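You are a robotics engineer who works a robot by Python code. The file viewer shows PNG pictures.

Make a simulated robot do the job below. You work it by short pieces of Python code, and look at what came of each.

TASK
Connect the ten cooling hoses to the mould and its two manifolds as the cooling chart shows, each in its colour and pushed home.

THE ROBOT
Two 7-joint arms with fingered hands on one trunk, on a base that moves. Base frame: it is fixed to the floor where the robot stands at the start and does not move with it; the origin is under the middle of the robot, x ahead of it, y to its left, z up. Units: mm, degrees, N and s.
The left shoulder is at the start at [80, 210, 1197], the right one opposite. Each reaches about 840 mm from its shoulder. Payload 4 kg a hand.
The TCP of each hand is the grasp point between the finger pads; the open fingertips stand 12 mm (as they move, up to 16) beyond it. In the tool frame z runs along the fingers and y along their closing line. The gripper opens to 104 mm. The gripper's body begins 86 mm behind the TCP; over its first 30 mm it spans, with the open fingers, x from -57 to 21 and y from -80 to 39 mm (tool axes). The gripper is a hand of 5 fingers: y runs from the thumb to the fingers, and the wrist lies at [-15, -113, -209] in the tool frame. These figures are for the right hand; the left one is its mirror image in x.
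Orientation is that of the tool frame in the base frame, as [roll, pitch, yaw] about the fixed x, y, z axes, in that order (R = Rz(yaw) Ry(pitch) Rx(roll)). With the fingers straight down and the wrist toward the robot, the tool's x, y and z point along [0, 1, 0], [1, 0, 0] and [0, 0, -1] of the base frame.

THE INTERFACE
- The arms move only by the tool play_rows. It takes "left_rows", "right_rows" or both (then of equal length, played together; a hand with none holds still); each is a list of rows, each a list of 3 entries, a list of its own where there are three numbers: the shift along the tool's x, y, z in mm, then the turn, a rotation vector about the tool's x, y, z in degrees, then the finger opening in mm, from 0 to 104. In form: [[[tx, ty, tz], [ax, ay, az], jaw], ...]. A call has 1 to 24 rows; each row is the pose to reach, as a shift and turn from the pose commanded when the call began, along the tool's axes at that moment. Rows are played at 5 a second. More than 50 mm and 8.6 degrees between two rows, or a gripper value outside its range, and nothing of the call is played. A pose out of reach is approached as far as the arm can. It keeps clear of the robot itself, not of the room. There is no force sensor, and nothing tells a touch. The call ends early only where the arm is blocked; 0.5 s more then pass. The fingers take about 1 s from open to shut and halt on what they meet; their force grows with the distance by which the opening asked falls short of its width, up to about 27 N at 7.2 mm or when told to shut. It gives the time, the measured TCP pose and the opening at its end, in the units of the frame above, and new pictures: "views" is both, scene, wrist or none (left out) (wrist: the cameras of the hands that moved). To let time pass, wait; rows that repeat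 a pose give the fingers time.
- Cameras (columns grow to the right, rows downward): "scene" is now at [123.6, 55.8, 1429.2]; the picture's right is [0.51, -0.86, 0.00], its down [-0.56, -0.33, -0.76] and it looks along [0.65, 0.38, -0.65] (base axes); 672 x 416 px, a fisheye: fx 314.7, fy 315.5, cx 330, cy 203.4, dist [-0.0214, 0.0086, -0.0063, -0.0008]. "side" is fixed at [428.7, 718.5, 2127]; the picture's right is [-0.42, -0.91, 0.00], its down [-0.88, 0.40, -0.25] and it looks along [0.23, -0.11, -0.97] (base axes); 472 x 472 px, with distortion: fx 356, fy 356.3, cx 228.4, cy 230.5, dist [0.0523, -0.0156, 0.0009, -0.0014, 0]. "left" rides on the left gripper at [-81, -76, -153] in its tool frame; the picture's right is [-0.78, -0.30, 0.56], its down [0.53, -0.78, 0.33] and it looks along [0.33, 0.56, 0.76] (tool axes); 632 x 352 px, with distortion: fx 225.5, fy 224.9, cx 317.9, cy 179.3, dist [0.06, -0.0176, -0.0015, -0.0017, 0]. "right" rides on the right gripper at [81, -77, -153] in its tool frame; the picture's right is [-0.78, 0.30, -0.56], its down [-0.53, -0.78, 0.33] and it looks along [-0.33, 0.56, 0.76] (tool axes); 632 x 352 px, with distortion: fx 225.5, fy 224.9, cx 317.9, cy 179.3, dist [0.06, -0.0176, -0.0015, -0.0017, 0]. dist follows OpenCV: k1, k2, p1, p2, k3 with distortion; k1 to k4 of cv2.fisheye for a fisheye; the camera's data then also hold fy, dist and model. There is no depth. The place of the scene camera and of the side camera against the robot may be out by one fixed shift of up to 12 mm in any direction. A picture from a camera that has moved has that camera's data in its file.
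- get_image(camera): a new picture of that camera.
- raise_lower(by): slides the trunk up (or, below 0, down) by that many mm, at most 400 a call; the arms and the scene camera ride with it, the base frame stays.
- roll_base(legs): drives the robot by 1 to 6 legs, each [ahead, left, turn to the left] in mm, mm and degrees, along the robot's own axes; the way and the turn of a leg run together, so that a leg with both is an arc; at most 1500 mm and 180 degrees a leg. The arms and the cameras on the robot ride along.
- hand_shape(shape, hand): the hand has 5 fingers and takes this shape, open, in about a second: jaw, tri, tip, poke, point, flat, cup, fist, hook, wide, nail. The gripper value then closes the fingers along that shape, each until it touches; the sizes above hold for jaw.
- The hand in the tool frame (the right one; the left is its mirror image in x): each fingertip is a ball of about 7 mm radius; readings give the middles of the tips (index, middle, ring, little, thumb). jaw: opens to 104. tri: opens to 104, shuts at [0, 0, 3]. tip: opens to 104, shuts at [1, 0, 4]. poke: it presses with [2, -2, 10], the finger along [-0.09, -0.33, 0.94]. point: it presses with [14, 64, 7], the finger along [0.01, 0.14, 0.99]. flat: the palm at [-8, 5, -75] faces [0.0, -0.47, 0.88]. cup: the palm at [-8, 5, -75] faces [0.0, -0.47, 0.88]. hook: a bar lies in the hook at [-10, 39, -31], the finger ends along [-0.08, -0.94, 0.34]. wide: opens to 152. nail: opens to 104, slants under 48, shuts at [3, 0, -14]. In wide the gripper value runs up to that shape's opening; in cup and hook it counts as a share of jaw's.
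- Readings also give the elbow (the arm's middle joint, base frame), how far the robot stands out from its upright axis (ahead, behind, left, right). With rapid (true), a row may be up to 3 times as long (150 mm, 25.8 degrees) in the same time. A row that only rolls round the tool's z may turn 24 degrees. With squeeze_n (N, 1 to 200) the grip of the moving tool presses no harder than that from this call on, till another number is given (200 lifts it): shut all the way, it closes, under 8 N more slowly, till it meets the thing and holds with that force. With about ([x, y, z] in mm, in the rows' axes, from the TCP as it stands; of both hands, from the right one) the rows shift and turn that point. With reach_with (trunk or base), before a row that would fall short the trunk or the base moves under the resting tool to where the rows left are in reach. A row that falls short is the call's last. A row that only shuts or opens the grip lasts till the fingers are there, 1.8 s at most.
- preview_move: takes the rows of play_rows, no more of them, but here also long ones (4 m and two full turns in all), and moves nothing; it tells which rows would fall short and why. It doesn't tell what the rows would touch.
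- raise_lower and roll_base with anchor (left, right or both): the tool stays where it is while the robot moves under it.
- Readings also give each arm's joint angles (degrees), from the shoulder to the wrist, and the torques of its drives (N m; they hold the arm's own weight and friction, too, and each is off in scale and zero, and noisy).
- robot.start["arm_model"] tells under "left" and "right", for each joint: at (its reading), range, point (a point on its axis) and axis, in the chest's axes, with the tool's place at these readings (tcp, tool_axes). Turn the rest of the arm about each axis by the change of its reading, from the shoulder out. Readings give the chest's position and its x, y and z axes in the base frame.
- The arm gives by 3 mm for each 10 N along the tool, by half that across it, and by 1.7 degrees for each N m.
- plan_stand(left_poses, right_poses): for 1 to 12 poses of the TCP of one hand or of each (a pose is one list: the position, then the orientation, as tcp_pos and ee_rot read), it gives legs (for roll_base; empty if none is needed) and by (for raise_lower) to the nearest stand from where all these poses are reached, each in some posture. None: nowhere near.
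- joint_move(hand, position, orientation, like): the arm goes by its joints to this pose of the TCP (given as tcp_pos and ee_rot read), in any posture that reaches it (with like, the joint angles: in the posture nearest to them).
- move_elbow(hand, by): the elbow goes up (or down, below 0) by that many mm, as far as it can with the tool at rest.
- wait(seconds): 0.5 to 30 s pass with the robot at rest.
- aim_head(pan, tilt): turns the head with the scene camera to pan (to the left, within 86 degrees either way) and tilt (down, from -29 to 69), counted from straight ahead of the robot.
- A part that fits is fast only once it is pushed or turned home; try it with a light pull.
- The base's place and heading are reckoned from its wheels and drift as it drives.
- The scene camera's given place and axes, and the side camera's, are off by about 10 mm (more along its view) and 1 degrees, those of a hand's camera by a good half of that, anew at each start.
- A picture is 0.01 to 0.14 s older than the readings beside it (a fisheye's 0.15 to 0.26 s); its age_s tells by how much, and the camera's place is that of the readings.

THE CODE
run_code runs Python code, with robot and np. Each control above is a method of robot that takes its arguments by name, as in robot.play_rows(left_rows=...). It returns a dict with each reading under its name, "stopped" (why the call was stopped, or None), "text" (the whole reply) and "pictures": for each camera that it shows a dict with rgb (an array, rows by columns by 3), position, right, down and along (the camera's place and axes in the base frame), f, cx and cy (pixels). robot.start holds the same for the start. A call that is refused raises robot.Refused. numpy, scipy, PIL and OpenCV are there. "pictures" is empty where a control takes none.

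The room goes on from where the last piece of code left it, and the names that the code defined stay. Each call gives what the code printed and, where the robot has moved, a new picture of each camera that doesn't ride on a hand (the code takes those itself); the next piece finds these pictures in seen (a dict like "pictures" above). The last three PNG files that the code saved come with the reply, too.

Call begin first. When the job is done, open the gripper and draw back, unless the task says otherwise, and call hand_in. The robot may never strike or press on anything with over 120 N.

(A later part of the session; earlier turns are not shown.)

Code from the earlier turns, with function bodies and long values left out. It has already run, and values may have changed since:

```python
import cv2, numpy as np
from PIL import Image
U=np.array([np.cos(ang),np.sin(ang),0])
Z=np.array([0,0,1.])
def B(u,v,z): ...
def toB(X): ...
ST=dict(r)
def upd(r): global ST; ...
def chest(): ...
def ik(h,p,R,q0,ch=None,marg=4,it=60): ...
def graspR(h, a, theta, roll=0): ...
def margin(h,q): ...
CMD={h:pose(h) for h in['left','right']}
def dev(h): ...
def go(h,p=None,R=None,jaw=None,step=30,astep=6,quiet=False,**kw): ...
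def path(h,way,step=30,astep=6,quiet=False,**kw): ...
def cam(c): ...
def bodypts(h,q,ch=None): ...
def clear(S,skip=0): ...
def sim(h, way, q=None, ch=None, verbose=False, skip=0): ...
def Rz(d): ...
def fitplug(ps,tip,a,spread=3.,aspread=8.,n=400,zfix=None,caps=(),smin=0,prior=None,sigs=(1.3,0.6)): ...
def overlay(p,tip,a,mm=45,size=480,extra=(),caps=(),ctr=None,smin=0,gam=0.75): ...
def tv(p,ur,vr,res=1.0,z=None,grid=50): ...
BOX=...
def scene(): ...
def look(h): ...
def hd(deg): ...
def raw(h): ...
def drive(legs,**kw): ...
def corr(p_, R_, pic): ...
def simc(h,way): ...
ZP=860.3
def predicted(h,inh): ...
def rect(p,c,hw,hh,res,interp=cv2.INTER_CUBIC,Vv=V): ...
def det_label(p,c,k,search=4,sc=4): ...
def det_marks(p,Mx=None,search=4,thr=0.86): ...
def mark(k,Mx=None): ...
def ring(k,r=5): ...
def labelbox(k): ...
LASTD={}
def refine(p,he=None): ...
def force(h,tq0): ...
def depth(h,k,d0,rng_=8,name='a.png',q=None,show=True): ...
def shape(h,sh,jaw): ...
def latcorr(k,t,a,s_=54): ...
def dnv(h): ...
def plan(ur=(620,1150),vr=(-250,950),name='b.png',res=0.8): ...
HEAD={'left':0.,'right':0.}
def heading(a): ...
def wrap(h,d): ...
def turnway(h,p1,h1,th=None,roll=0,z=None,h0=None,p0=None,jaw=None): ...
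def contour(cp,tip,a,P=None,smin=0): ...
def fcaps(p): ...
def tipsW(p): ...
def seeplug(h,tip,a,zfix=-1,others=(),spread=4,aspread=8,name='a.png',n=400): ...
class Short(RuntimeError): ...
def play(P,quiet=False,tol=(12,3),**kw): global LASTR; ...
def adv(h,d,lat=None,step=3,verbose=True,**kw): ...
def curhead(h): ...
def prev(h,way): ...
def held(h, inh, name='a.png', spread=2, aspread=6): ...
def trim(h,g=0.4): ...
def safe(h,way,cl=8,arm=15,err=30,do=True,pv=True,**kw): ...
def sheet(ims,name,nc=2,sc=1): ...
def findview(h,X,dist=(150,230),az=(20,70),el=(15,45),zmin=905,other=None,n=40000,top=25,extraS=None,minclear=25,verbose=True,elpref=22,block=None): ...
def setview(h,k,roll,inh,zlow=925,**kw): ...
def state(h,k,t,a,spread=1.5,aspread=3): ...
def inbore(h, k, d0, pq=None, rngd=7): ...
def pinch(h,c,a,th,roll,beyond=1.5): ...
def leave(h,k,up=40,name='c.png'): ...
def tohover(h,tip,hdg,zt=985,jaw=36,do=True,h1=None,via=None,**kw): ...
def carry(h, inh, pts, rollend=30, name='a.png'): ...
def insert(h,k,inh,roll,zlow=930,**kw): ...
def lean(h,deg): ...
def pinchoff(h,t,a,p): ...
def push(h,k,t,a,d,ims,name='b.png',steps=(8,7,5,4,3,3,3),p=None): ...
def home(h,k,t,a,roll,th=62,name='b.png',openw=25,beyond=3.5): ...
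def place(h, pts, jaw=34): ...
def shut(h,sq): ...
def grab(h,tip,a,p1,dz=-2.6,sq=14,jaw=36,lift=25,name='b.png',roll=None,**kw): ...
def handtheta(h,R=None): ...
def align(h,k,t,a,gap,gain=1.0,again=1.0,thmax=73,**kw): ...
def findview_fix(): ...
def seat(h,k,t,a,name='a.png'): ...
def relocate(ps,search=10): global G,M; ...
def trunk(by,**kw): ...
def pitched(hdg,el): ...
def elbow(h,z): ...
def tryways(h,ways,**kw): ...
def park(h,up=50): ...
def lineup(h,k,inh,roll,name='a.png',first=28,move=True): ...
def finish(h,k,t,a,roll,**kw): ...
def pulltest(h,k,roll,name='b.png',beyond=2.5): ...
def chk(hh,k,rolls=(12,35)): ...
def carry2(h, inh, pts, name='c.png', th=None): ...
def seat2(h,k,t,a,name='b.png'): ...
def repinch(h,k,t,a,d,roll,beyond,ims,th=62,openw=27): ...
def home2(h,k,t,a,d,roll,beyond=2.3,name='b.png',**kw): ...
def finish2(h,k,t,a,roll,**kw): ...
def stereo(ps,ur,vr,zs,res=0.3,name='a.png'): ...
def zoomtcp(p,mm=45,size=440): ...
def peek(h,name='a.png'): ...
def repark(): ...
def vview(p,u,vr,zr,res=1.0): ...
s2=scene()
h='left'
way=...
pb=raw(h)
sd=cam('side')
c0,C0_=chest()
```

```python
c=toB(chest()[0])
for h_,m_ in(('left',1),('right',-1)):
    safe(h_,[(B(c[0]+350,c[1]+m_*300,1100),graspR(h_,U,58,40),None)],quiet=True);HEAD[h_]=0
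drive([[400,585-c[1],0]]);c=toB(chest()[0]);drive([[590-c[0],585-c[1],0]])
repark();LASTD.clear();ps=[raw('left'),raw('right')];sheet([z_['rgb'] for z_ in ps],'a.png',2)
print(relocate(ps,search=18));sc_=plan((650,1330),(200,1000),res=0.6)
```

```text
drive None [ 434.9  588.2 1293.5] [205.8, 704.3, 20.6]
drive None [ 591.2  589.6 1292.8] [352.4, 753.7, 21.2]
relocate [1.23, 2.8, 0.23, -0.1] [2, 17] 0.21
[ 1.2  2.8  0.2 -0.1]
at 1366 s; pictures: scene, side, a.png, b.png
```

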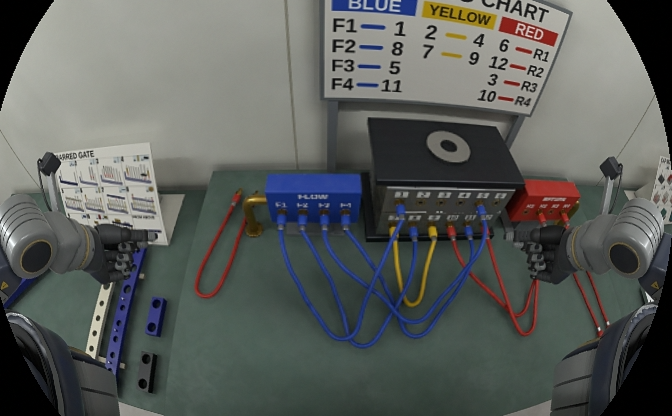

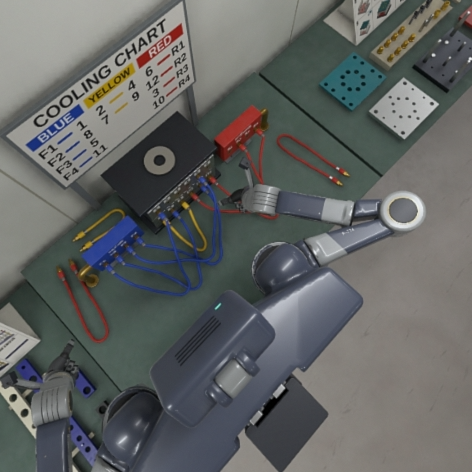

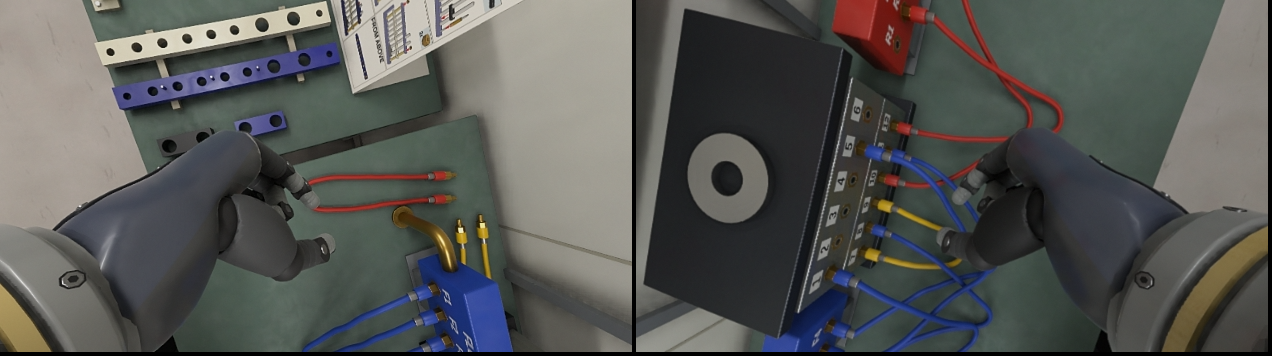

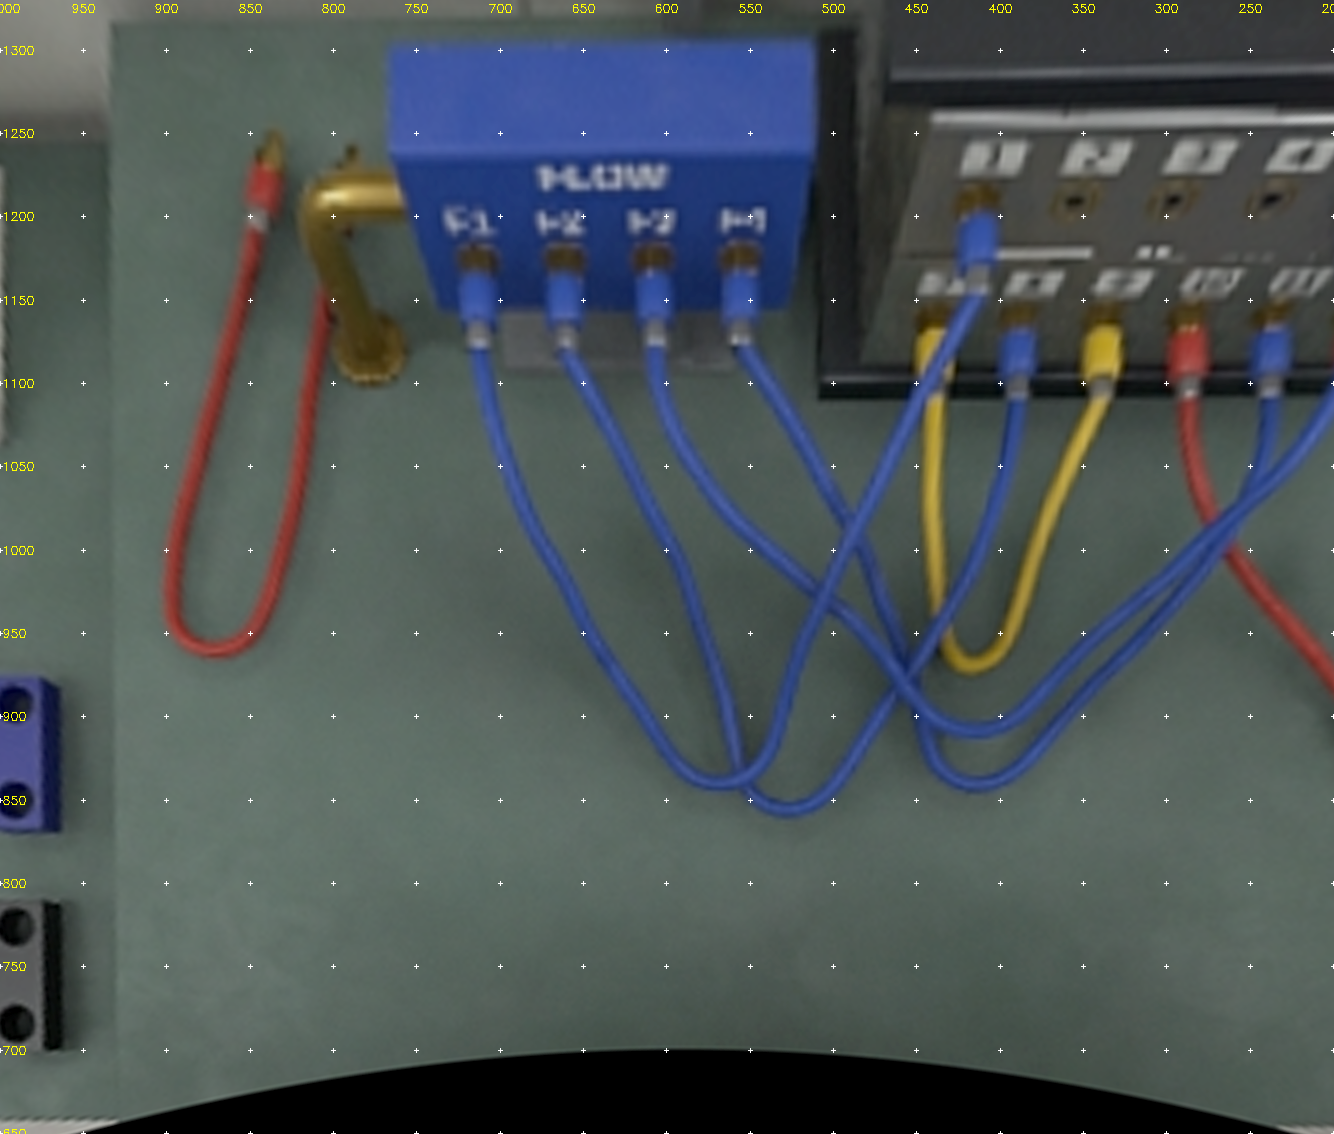

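```python
trunk(-90,anchor='both')
h='left';q=look(h);print(len(q['ob']))
t1,a1,sc=fitplug([q],B(1284,737,ZP),hd(88),5,8,n=400,zfix=ZP);print(toB(t1),heading(a1),sc)
pp,R=pinch(h,t1-a1*36,-a1,66,0,2)
way=[(B(1040,870,1110),graspR(h,hd(-25),62,30),30),(B(1150,840,1100),graspR(h,hd(-60),66,15),30),(B(1240,800,1040),graspR(h,hd(-88),66,5),30),(pp+B(-18,15,60),R,30)]
print(simc(h,way),prev(h,way));print(sim(h,way+[(pp,R,30)],skip=2))
```

```text
trunk None [ 590.5  588.3 1292.3]
2
[1283.5  737.   860.3] 87.11355434910557 58.83067608709844
{'clear': (34.1, 'blue', 13), 'err': 0.2, 'marg': 12, 'q': [28, 70, -96, 50, -91, 30, -159], 'arm': 441} every row is in reach
{'clear': (17.3, 'blue', 15), 'err': 6.3, 'marg': 4, 'q': [19, 63, -89, 34, -90, 27, -168]}
at 1366 s; pictures: scene, side
```

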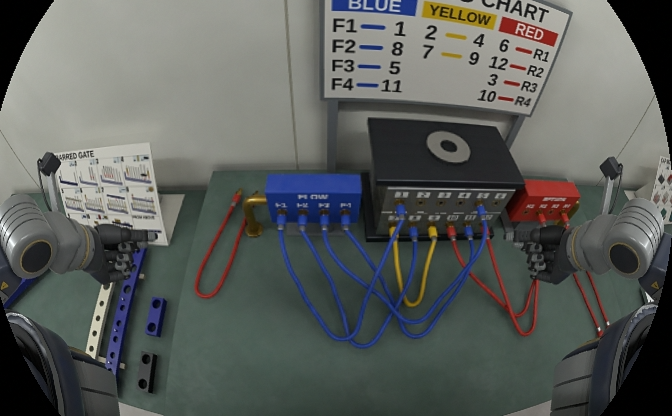

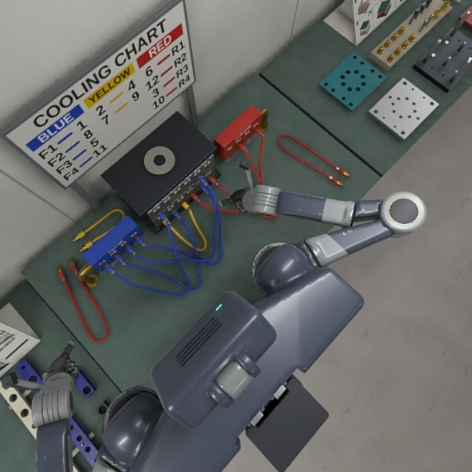

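```python
safe('right',[(B(1000,180,1120),graspR('right',U,58,40),None)],quiet=True)
safe(h,way[:2],quiet=True);HEAD[h]=-60
trunk(-90,anchor='both');print(ST['left_elbow'],ST['right_elbow'],toB(ST['right_tcp_pos']),toB(ST['left_tcp_pos']))
print(simc(h,way[2:]),prev(h,way[2:]+[(pp,R,30)]));print(sim(h,way[2:]+[(pp,R,30)],skip=2))
```

```text
trunk None [ 591.5  587.1 1270.9]
[386.9, 1275.5, 1321.4] [552.2, 304.7, 1168.1] [ 999.8  180.  1124.2] [1150.8  840.7 1101.3]
{'clear': (34.2, 'blue', 13), 'err': 0.2, 'marg': 16, 'q': [30, 72, -95, 53, -93, 33, -156], 'arm': 522} every row is in reach
{'clear': (17.1, 'wall', 4), 'err': 1.6, 'marg': 4, 'q': [20, 64, -88, 37, -90, 29, -168]}
at 1373 s; pictures: scene, side
```

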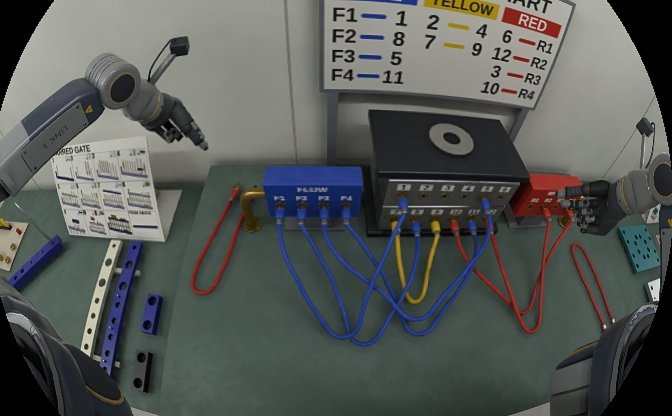

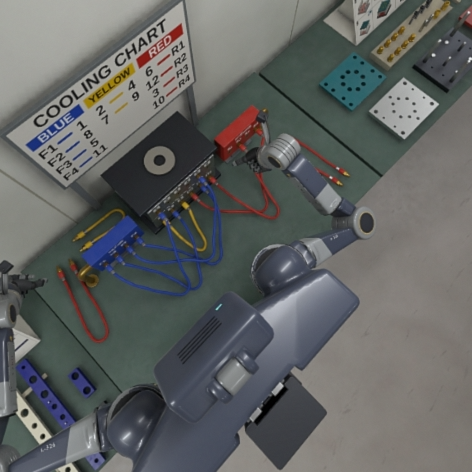

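```python
trunk(-65)
w2=[(B(1220,820,1040),graspR(h,hd(-85),66,8),30),(B(1255,770,980),R,30),(pp+B(-18,15,60),R,30)]
print(sim(h,w2+[(pp,R,30)],skip=2),prev(h,w2+[(pp,R,30)]))
safe(h,w2,cl=15,step=18,astep=5);HEAD[h]=-93
p1=look(h);t2,a2,sc=fitplug([p1],t1,a1,3,6,n=300,zfix=ZP,caps=fcaps(p1));print(toB(t2),heading(a2),sc,len(p1['ob']),p1['d'])
Image.fromarray(np.hstack([overlay(p1,t2,a2,size=352),p1['rgb']])).save('a.png')
```

```text
trunk None [ 589.9  588.7 1202.6]
{'clear': (16.4, 'wall', 4), 'err': 0.1, 'marg': 14, 'q': [24, 72, -92, 47, -91, 34, -158]} every row is in reach
left at [1266.7  716.4  920.8] dev [ 0.4 -1.  -0.7] [ 0.   0.2 -0.2] w 29.6 q [  32   79  -93   60  -94   39 -149] elb [ 900.  978. 1146.]
[1284.5  738.8  860.3] 86.6369476621013 45.620638448164534 0 [ 0.3 -0.3 -0.3 -0.   0.1 -0.1]
at 1378 s; pictures: scene, side, a.png
```

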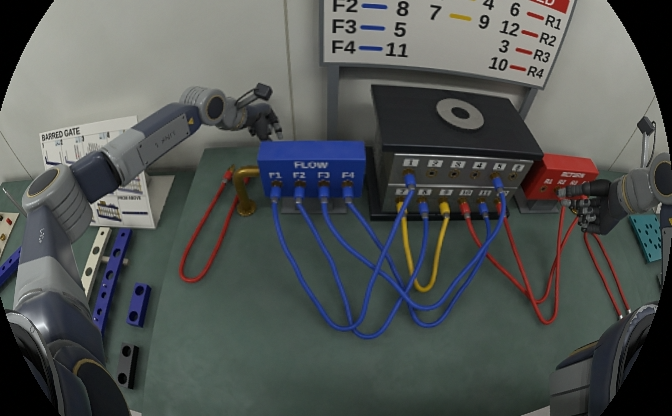

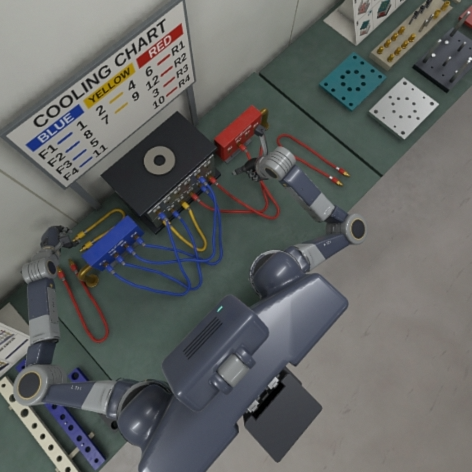

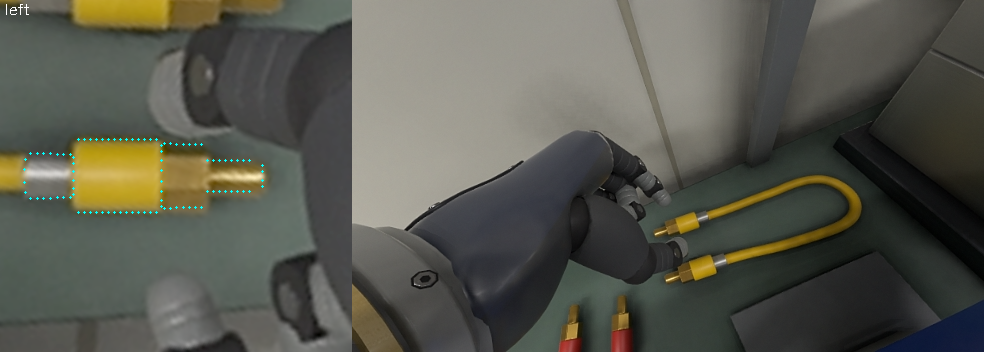

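```python
pp,R=corr(*pinch(h,t2-a2*37,-a2,66,0,2.3),p1);pp=pp-R[:,1]*1.0
path(h,[(pp+Z*28,R,29)],step=10,quiet=True);print(dev(h));go(h,pp,R,step=7,quiet=True);print(dev(h))
shut(h,14);print(dev(h),ST['left_gripper_width'])
go(h,CMD[h][0]+B(-5,8,25),step=8,quiet=True);peek(h)
```

```text
(array([ 0.1, -1.8, -0. ]), array([-0. , -0.2, -0.3]))
(array([ 0.6, -2.4,  2.3]), array([-0. , -0.2, -0.3]))
(array([ 0.2, -2.7,  1.9]), array([-0. , -0.1, -0.3])) 12.3
gap 13.7 [1278.8  711.5  886.4] [ 1.5 -0.9 -2. ]
at 1384 s; pictures: scene, side, a.png
```

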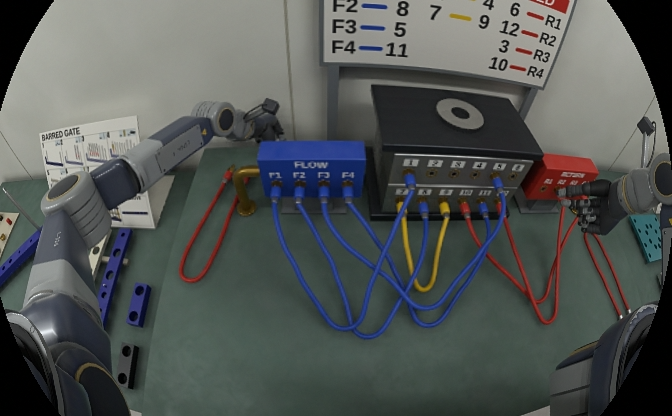

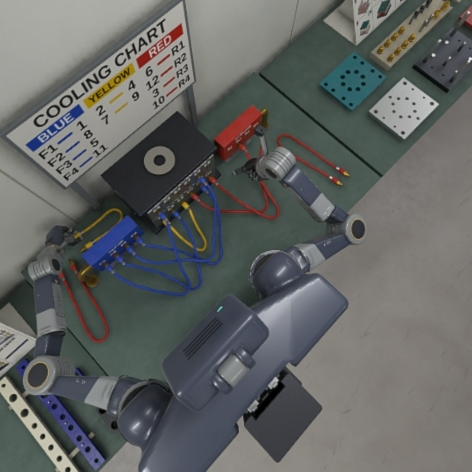

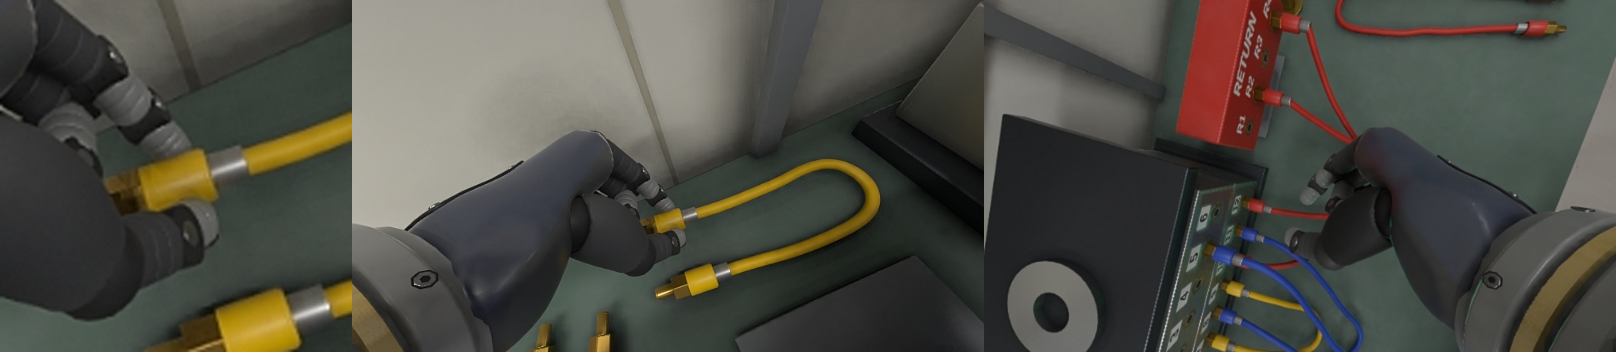

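```python
R0=CMD[h][1]
safe(h,[(B(1265,725,960),R0,None),(B(1255,745,1040),R0,None),(B(1245,760,1100),graspR(h,hd(-85),66,8),None)],step=14,cl=15,quiet=True);peek(h)
```

```text
gap 13.1 [1245.2  759.8 1099.4] [ 0.2 -0.3 -0.8]
at 1388 s; pictures: scene, side, a.png
```

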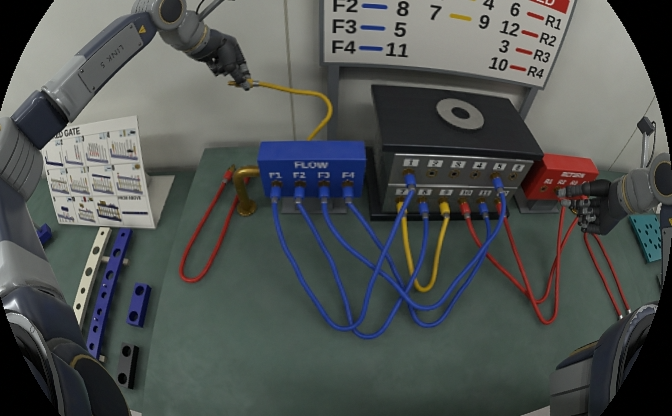

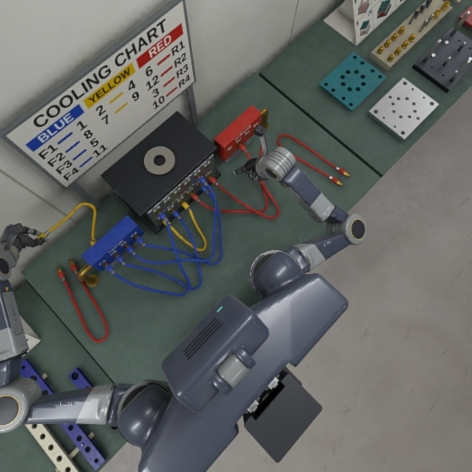

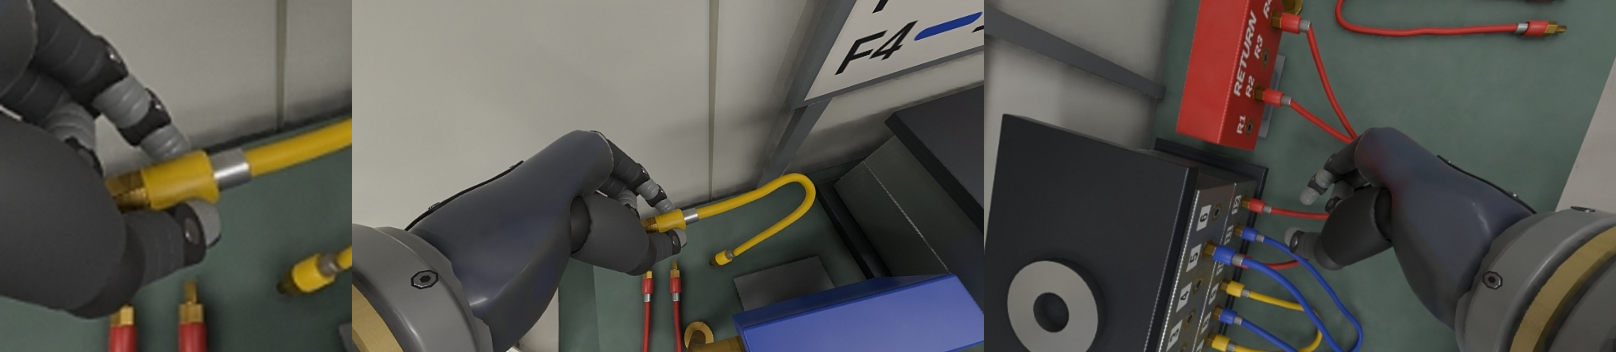

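```python
way=[(B(1235,810,1190),graspR(h,hd(-85),66,12),None),(B(1200,850,1270),graspR(h,hd(-75),66,20),None)]
print(simc(h,way),prev(h,way))
trunk(100);print(toB(CMD[h][0]));peek(h)
```

```text
{'clear': (53.3, 'wall', 4), 'err': 0.0, 'marg': 6, 'q': [35, 118, -78, 35, -71, 95, -146], 'arm': 612} every row is in reach
trunk None [ 592.9  587.2 1303.9]
[1245.1  760.4 1196.9]
gap 13.1 [1245.1  760.4 1196.9] [0. 0. 0.]
at 1390 s; pictures: scene, side, a.png
```

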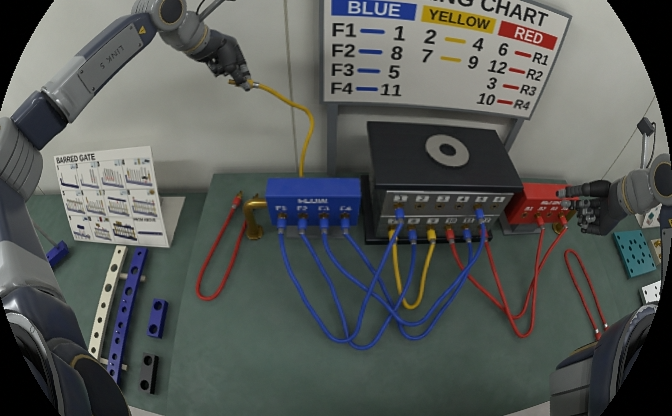

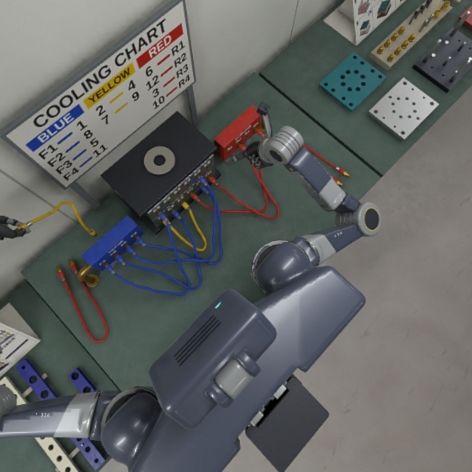

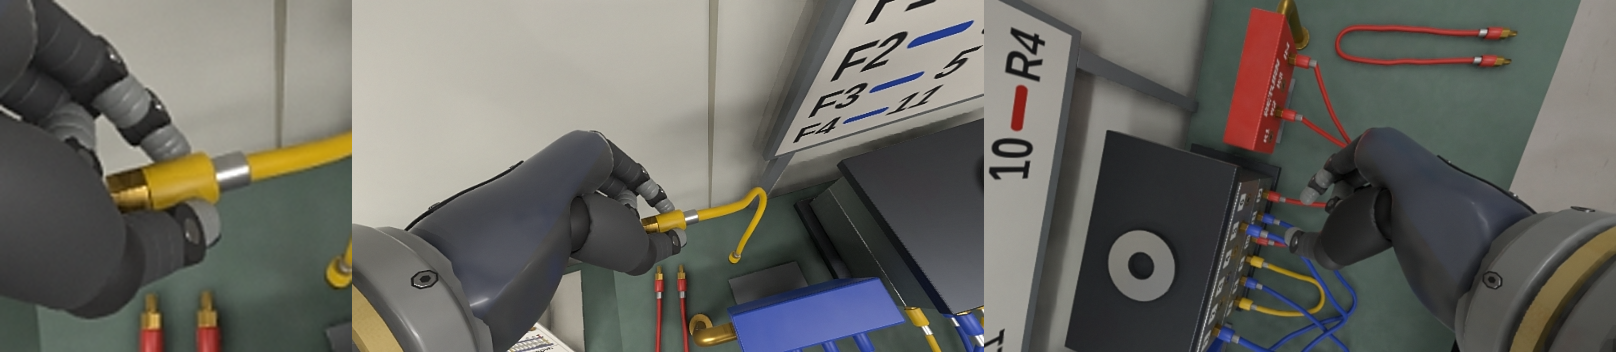

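```python
trunk(140);safe(h,[(B(1220,800,1370),graspR(h,hd(-80),66,10),None)],step=12,quiet=True);robot.wait(seconds=1.5)
p2,q2=peek(h);s2=scene();Image.fromarray(vview(s2,1205,(550,900),(950,1420),0.8)).save('b.png')
```

```text
trunk None [ 592.7  587.7 1440.4]
gap 13.1 [1220.   799.9 1370.3] [ 0.  -0.1  0.4]
at 1400 s; pictures: scene, side, a.png, b.png
```

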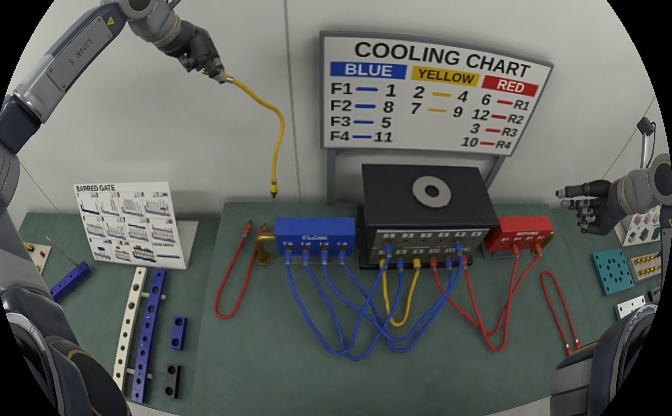

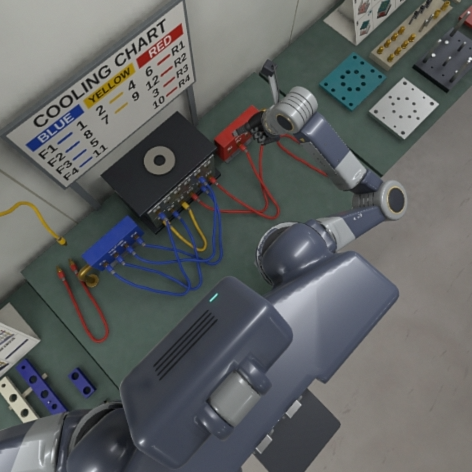

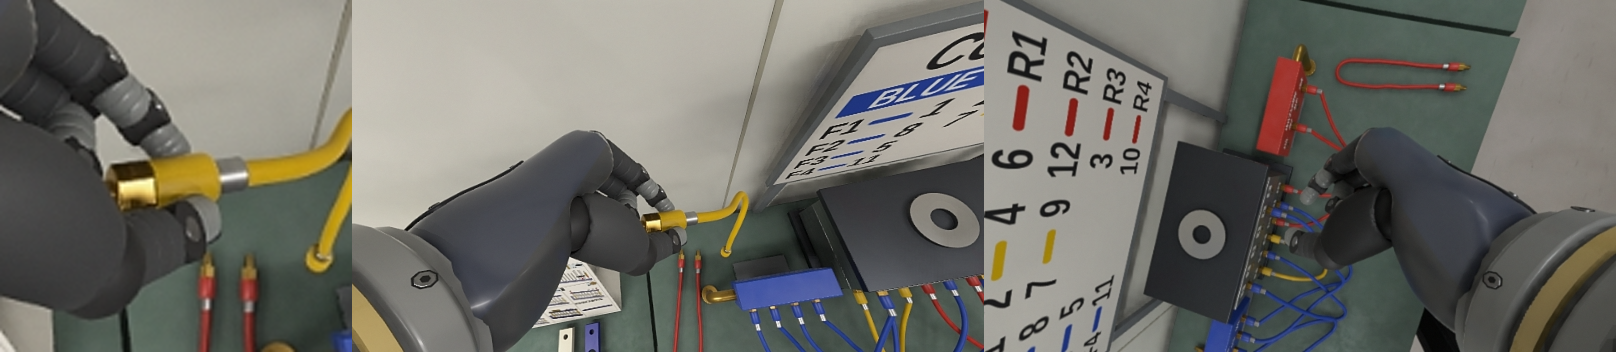

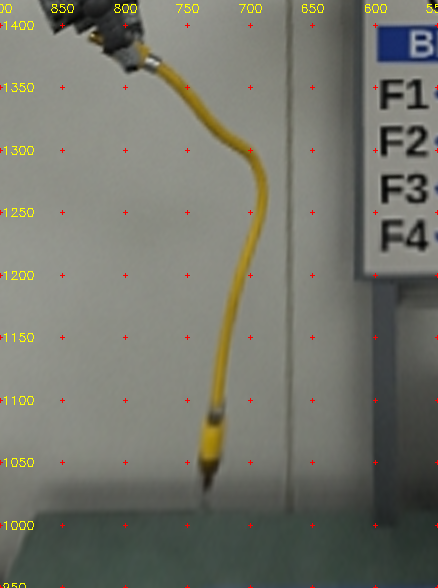

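```python
way=[(B(1200,870,1390),graspR(h,hd(-75),66,15),None),(B(1050,880,1385),graspR(h,hd(-50),66,25),None),(B(960,850,1370),graspR(h,hd(-20),66,35),None)]
safe(h,way,step=16,astep=4,quiet=True);HEAD[h]=-20
print(toB(CMD['right'][0]));peek(h)
```

```text
[ 998.7  179.5 1297.8]
gap 13.0 [ 960.1  849.3 1370.6] [ 0.1 -1.1  0.8]
at 1406 s; pictures: scene, side, a.png
```

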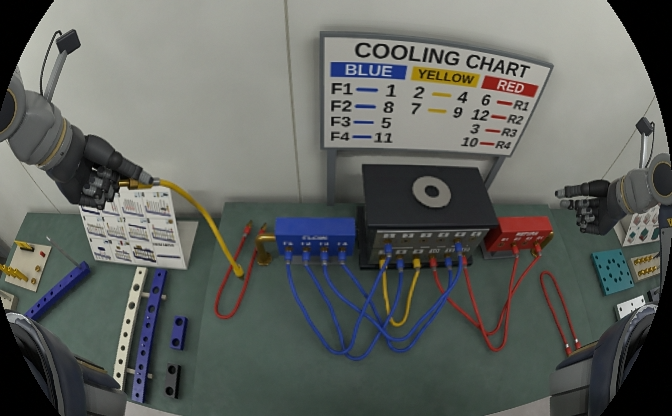

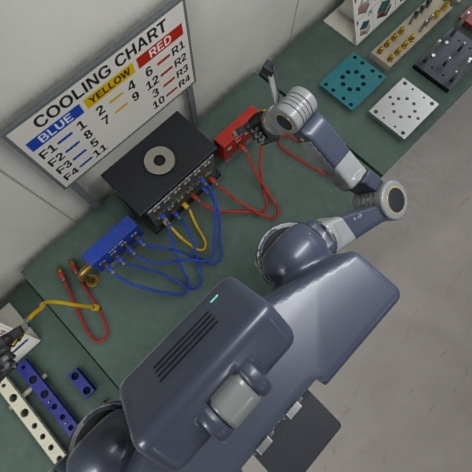

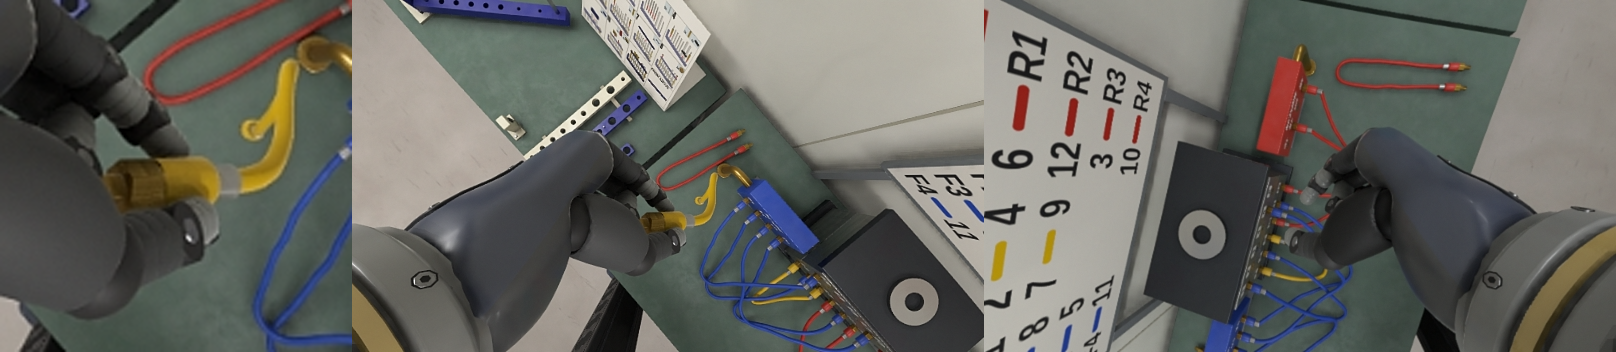

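```python
c=toB(chest()[0]);drive([[-140,0,0]]);drive([[0,390-c[1],-1.0]]);repark();LASTD.clear()
safe('right',[(B(880,150,1150),graspR('right',U,58,40),None)],quiet=True)
ps=[raw('left'),raw('right')];print(relocate(ps,search=14))
for hh,vv in((90,330),(70,330),(90,400)):
    way=[(B(800,560,1320),graspR(h,hd(25),60,40),None),(B(770,430,1250),graspR(h,hd(65),60,35),None),(B(765,vv,1200),graspR(h,hd(hh),60,30),None),(B(755,vv,1050),graspR(h,hd(hh),60,15),None),(B(745,vv,880),graspR(h,hd(hh),60,0),None)]
    print(hh,vv,simc(h,way),prev(h,way))
peek(h)
```

```text
drive None [ 444.   586.6 1444. ] [220.7, 704.4, 21.0]
drive None [ 447.7  383.7 1445.3] [288.6, 513.9, 20.0]
relocate [-1.17, -2.83, 0.29, -0.03] [6, 18] 0.33
[-1.2 -2.8  0.3 -0. ]
90 330 {'clear': (26.8, 'table', 0), 'err': 27.3, 'marg': 4, 'q': [-46, 54, -113, 6, -58, 90, 58], 'arm': 9} left hand would fall short: row 23, 24 (row 23: joint 4 at its end (1 is at the shoulder); short by 19.0 mm and 2.0 degrees; the last pose is in reach with the trunk moved by -200.0 mm; with reach_with the robot looks for a place from which the rows are in reach)
70 330 {'clear': (26.0, 'table', 0), 'err': 25.3, 'marg': 4, 'q': [-52, 53, -115, 6, -65, 92, 47], 'arm': 13} left hand would fall short: row 23, 24 (row 23: joint 4 at its end (1 is at the shoulder); short by 14.0 mm and 1.0 degrees; the last pose is in reach with the trunk moved by -150.0 mm; with reach_with the robot looks for a place from which the rows are in reach)
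90 400 {'clear': (18.2, 'table', 0), 'err': 2.1, 'marg': 4, 'q': [-40, 51, -115, 6, -61, 93, 54], 'arm': 78} every row is in reach
gap -2.8 [ 822.1  638.6 1370.9] [-0.4  4.2 -0.4]
at 1418 s; pictures: scene, side, a.png
```

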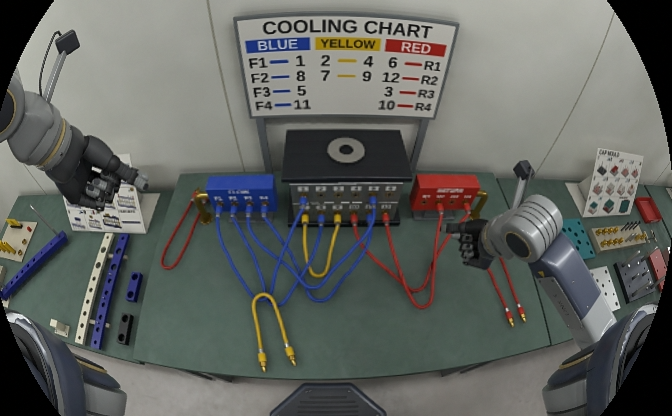

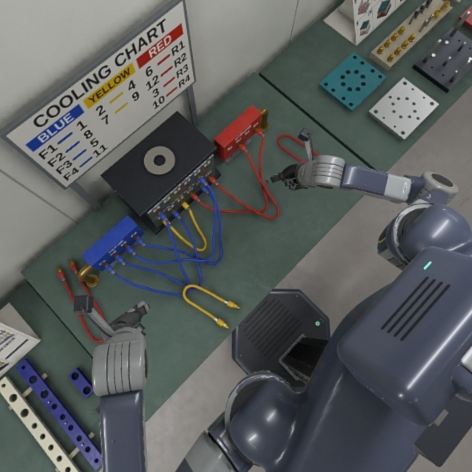

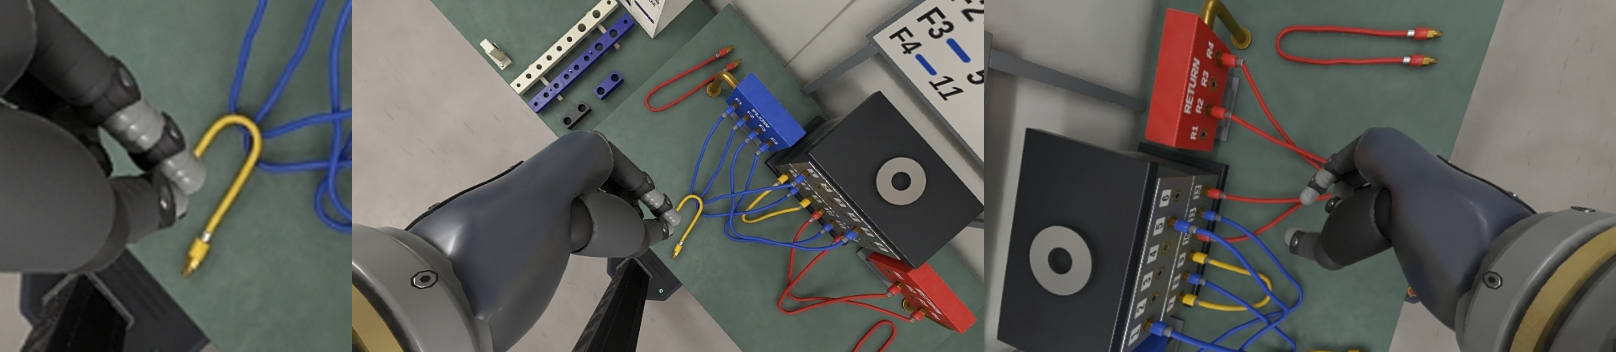

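```python
go('left',jaw=32,quiet=True)
safe('left',[(B(880,700,1230),graspR('left',U,58,40),None)],quiet=True);HEAD['left']=0
trunk(-150)
sc_=plan((620,1150),(100,950),res=0.5)
```

```text
trunk None [ 448.1  386.9 1295.2]
at 1424 s; pictures: scene, side, b.png
```

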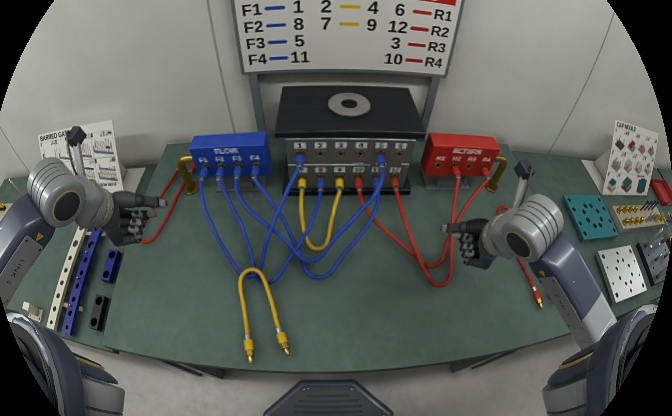

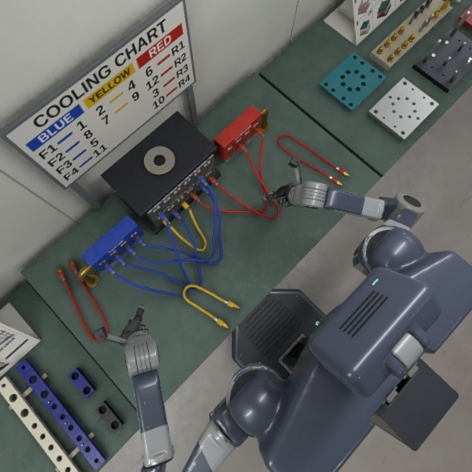

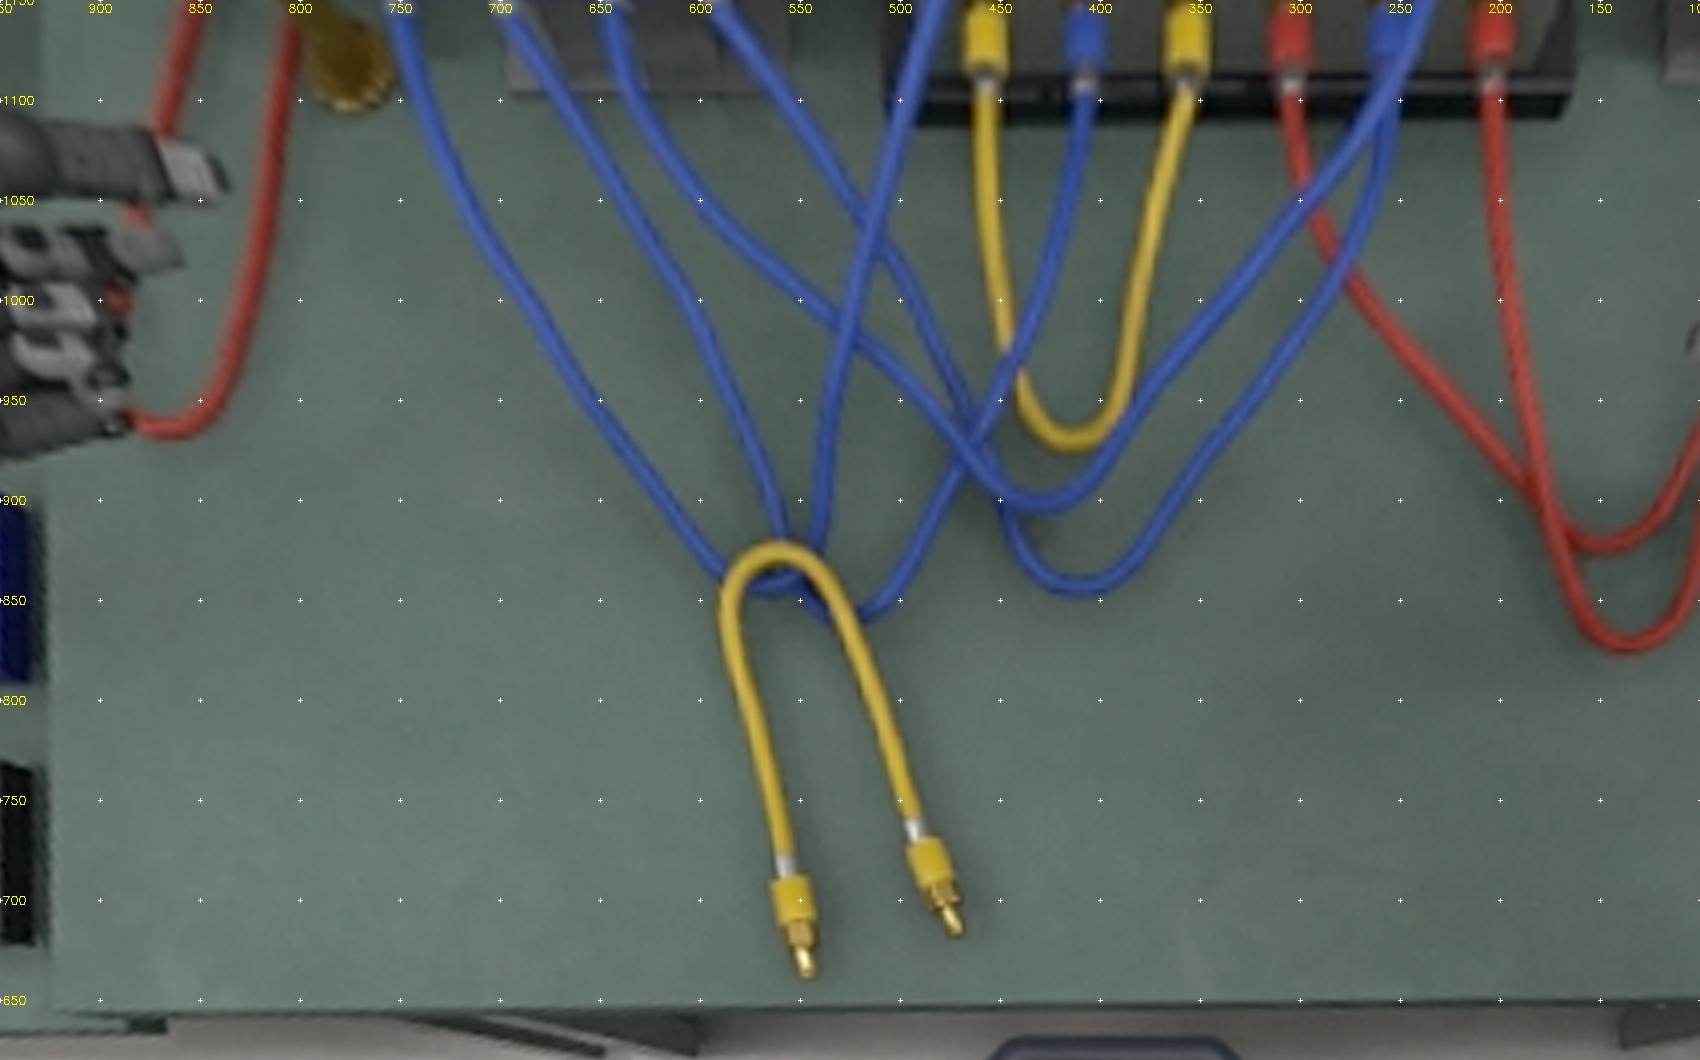

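```python
park('left');h='right'
tohover(h,B(663,546,ZP),-169,via=(800,330,1000),zt=965,do=False,jaw=32)
```

```text
check {'clear': (45.5, 'table', 1), 'err': 0.2, 'marg': 4, 'q': [-4, 71, -111, 67, -46, 51, 135], 'arm': 91} every row is in reach
at 1425 s; pictures: scene, side
```

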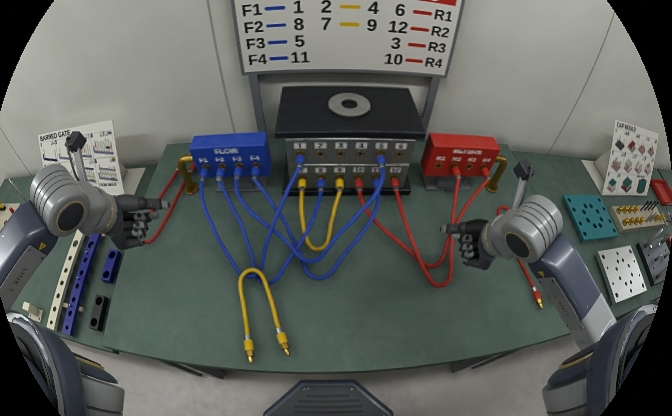

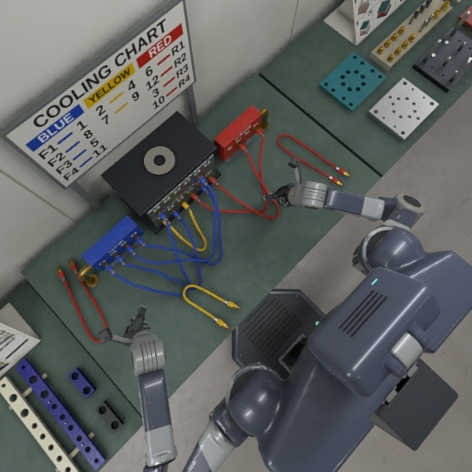

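```python
tohover(h,B(663,546,ZP),-169,via=(800,330,1000),zt=965,jaw=32); tip,a,p1=seeplug(h,B(665,546,ZP),hd(-169),spread=5)
Image.fromarray(tv(p1,(640,800),(430,610),0.2,grid=20)).save('b.png')
```

```text
right at [713.2 530.8 907. ] dev [ 0.3 -2.5 -1. ] [0.1 0.  0.1] w 32.2 q [  -3   73 -114   69  -42   49  134] elb [ 818.  176. 1214.]
plug tip [665.4 545.2 860.3] heading -170.0 pitch 0.0 score 57.1 marks 0 [ 0.4 -0.8 -0.4  0.   0.   0.1]
at 1436 s; pictures: scene, side, a.png, b.png
```

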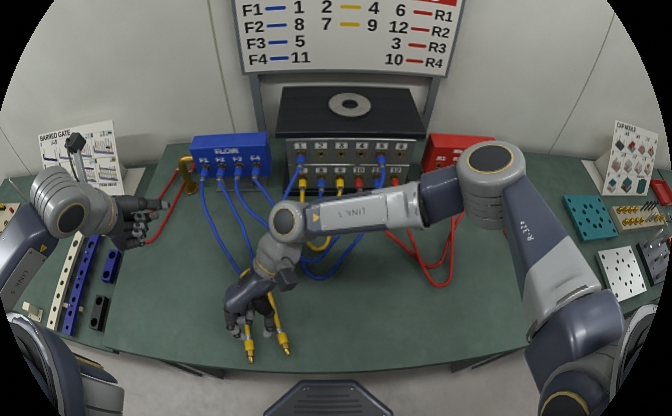

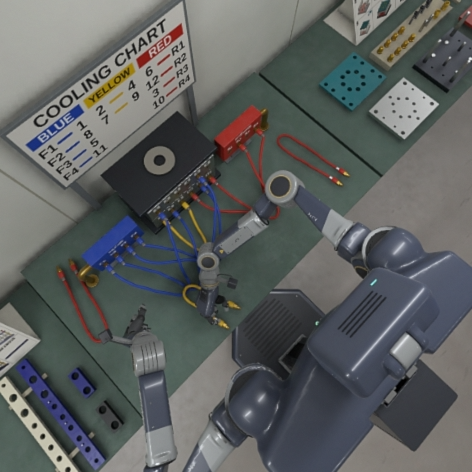

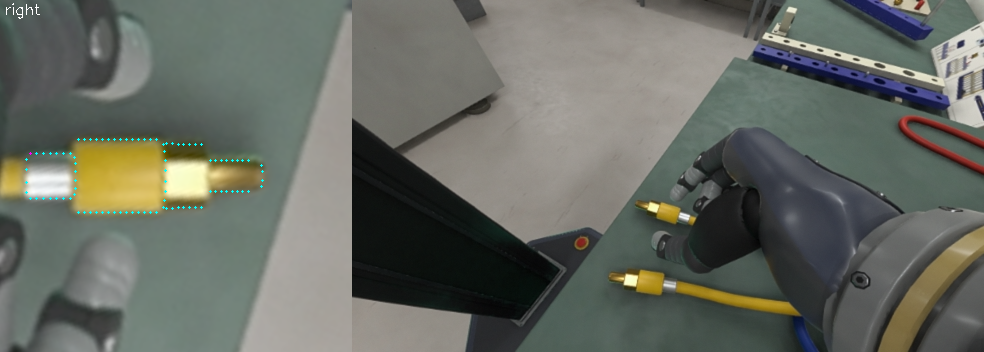

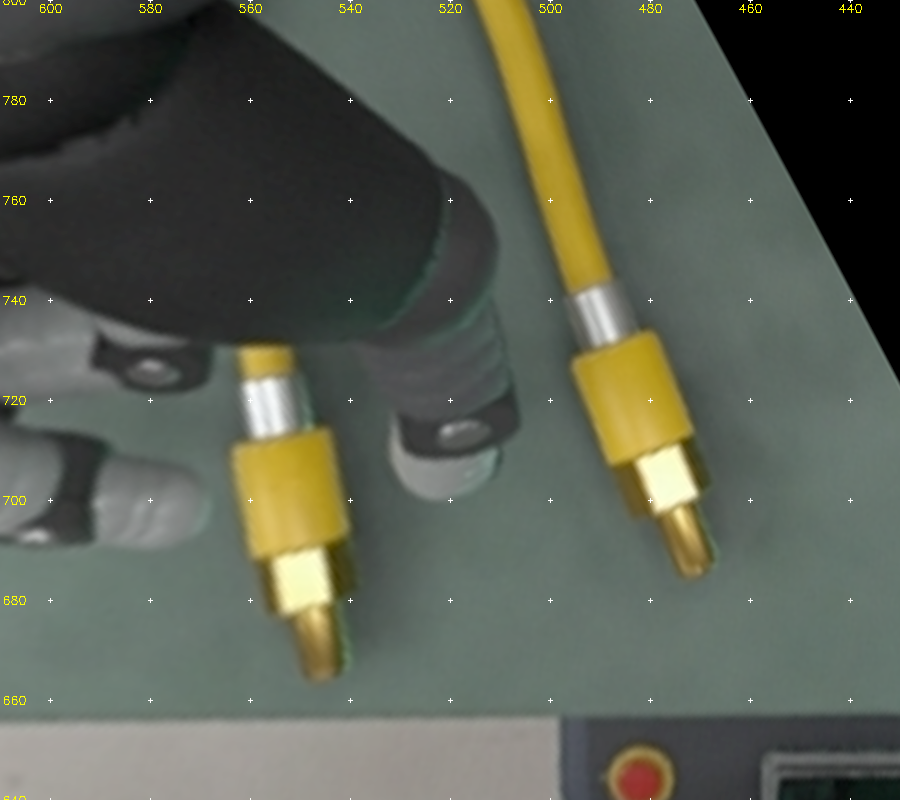

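```python
INH=grab(h,tip,a,p1,dz=-2.8,jaw=30)
INH=carry2(h,INH,[(715,520,930,-150,0),(745,420,950,-110,0),(760,330,945,-90,0)]);sc_=plan((620,1000),(100,750),res=0.6)
```

```text
width 12.1 12.1 dev [-0.4 -2.8  1.4] [[1.1, 11.7, 3.7], [1.3, -16.3, 2.3]]
held c [ 3.2 -2.8  5.5] theta 57.4 yaw -0.3 sc 42 w 12.1
right at [758.5 328.  944.4] dev [-1.5 -2.  -0.6] [-0.  -0.1 -0.2] w 11.7 q [  -6   83 -119   68  -57   98   81] elb [ 826.  194. 1269.]
held c [ 6.4 -1.9  5.6] theta 66.2 yaw -0.7 sc 41 w 11.7
at 1447 s; pictures: scene, side, c.png, b.png
```

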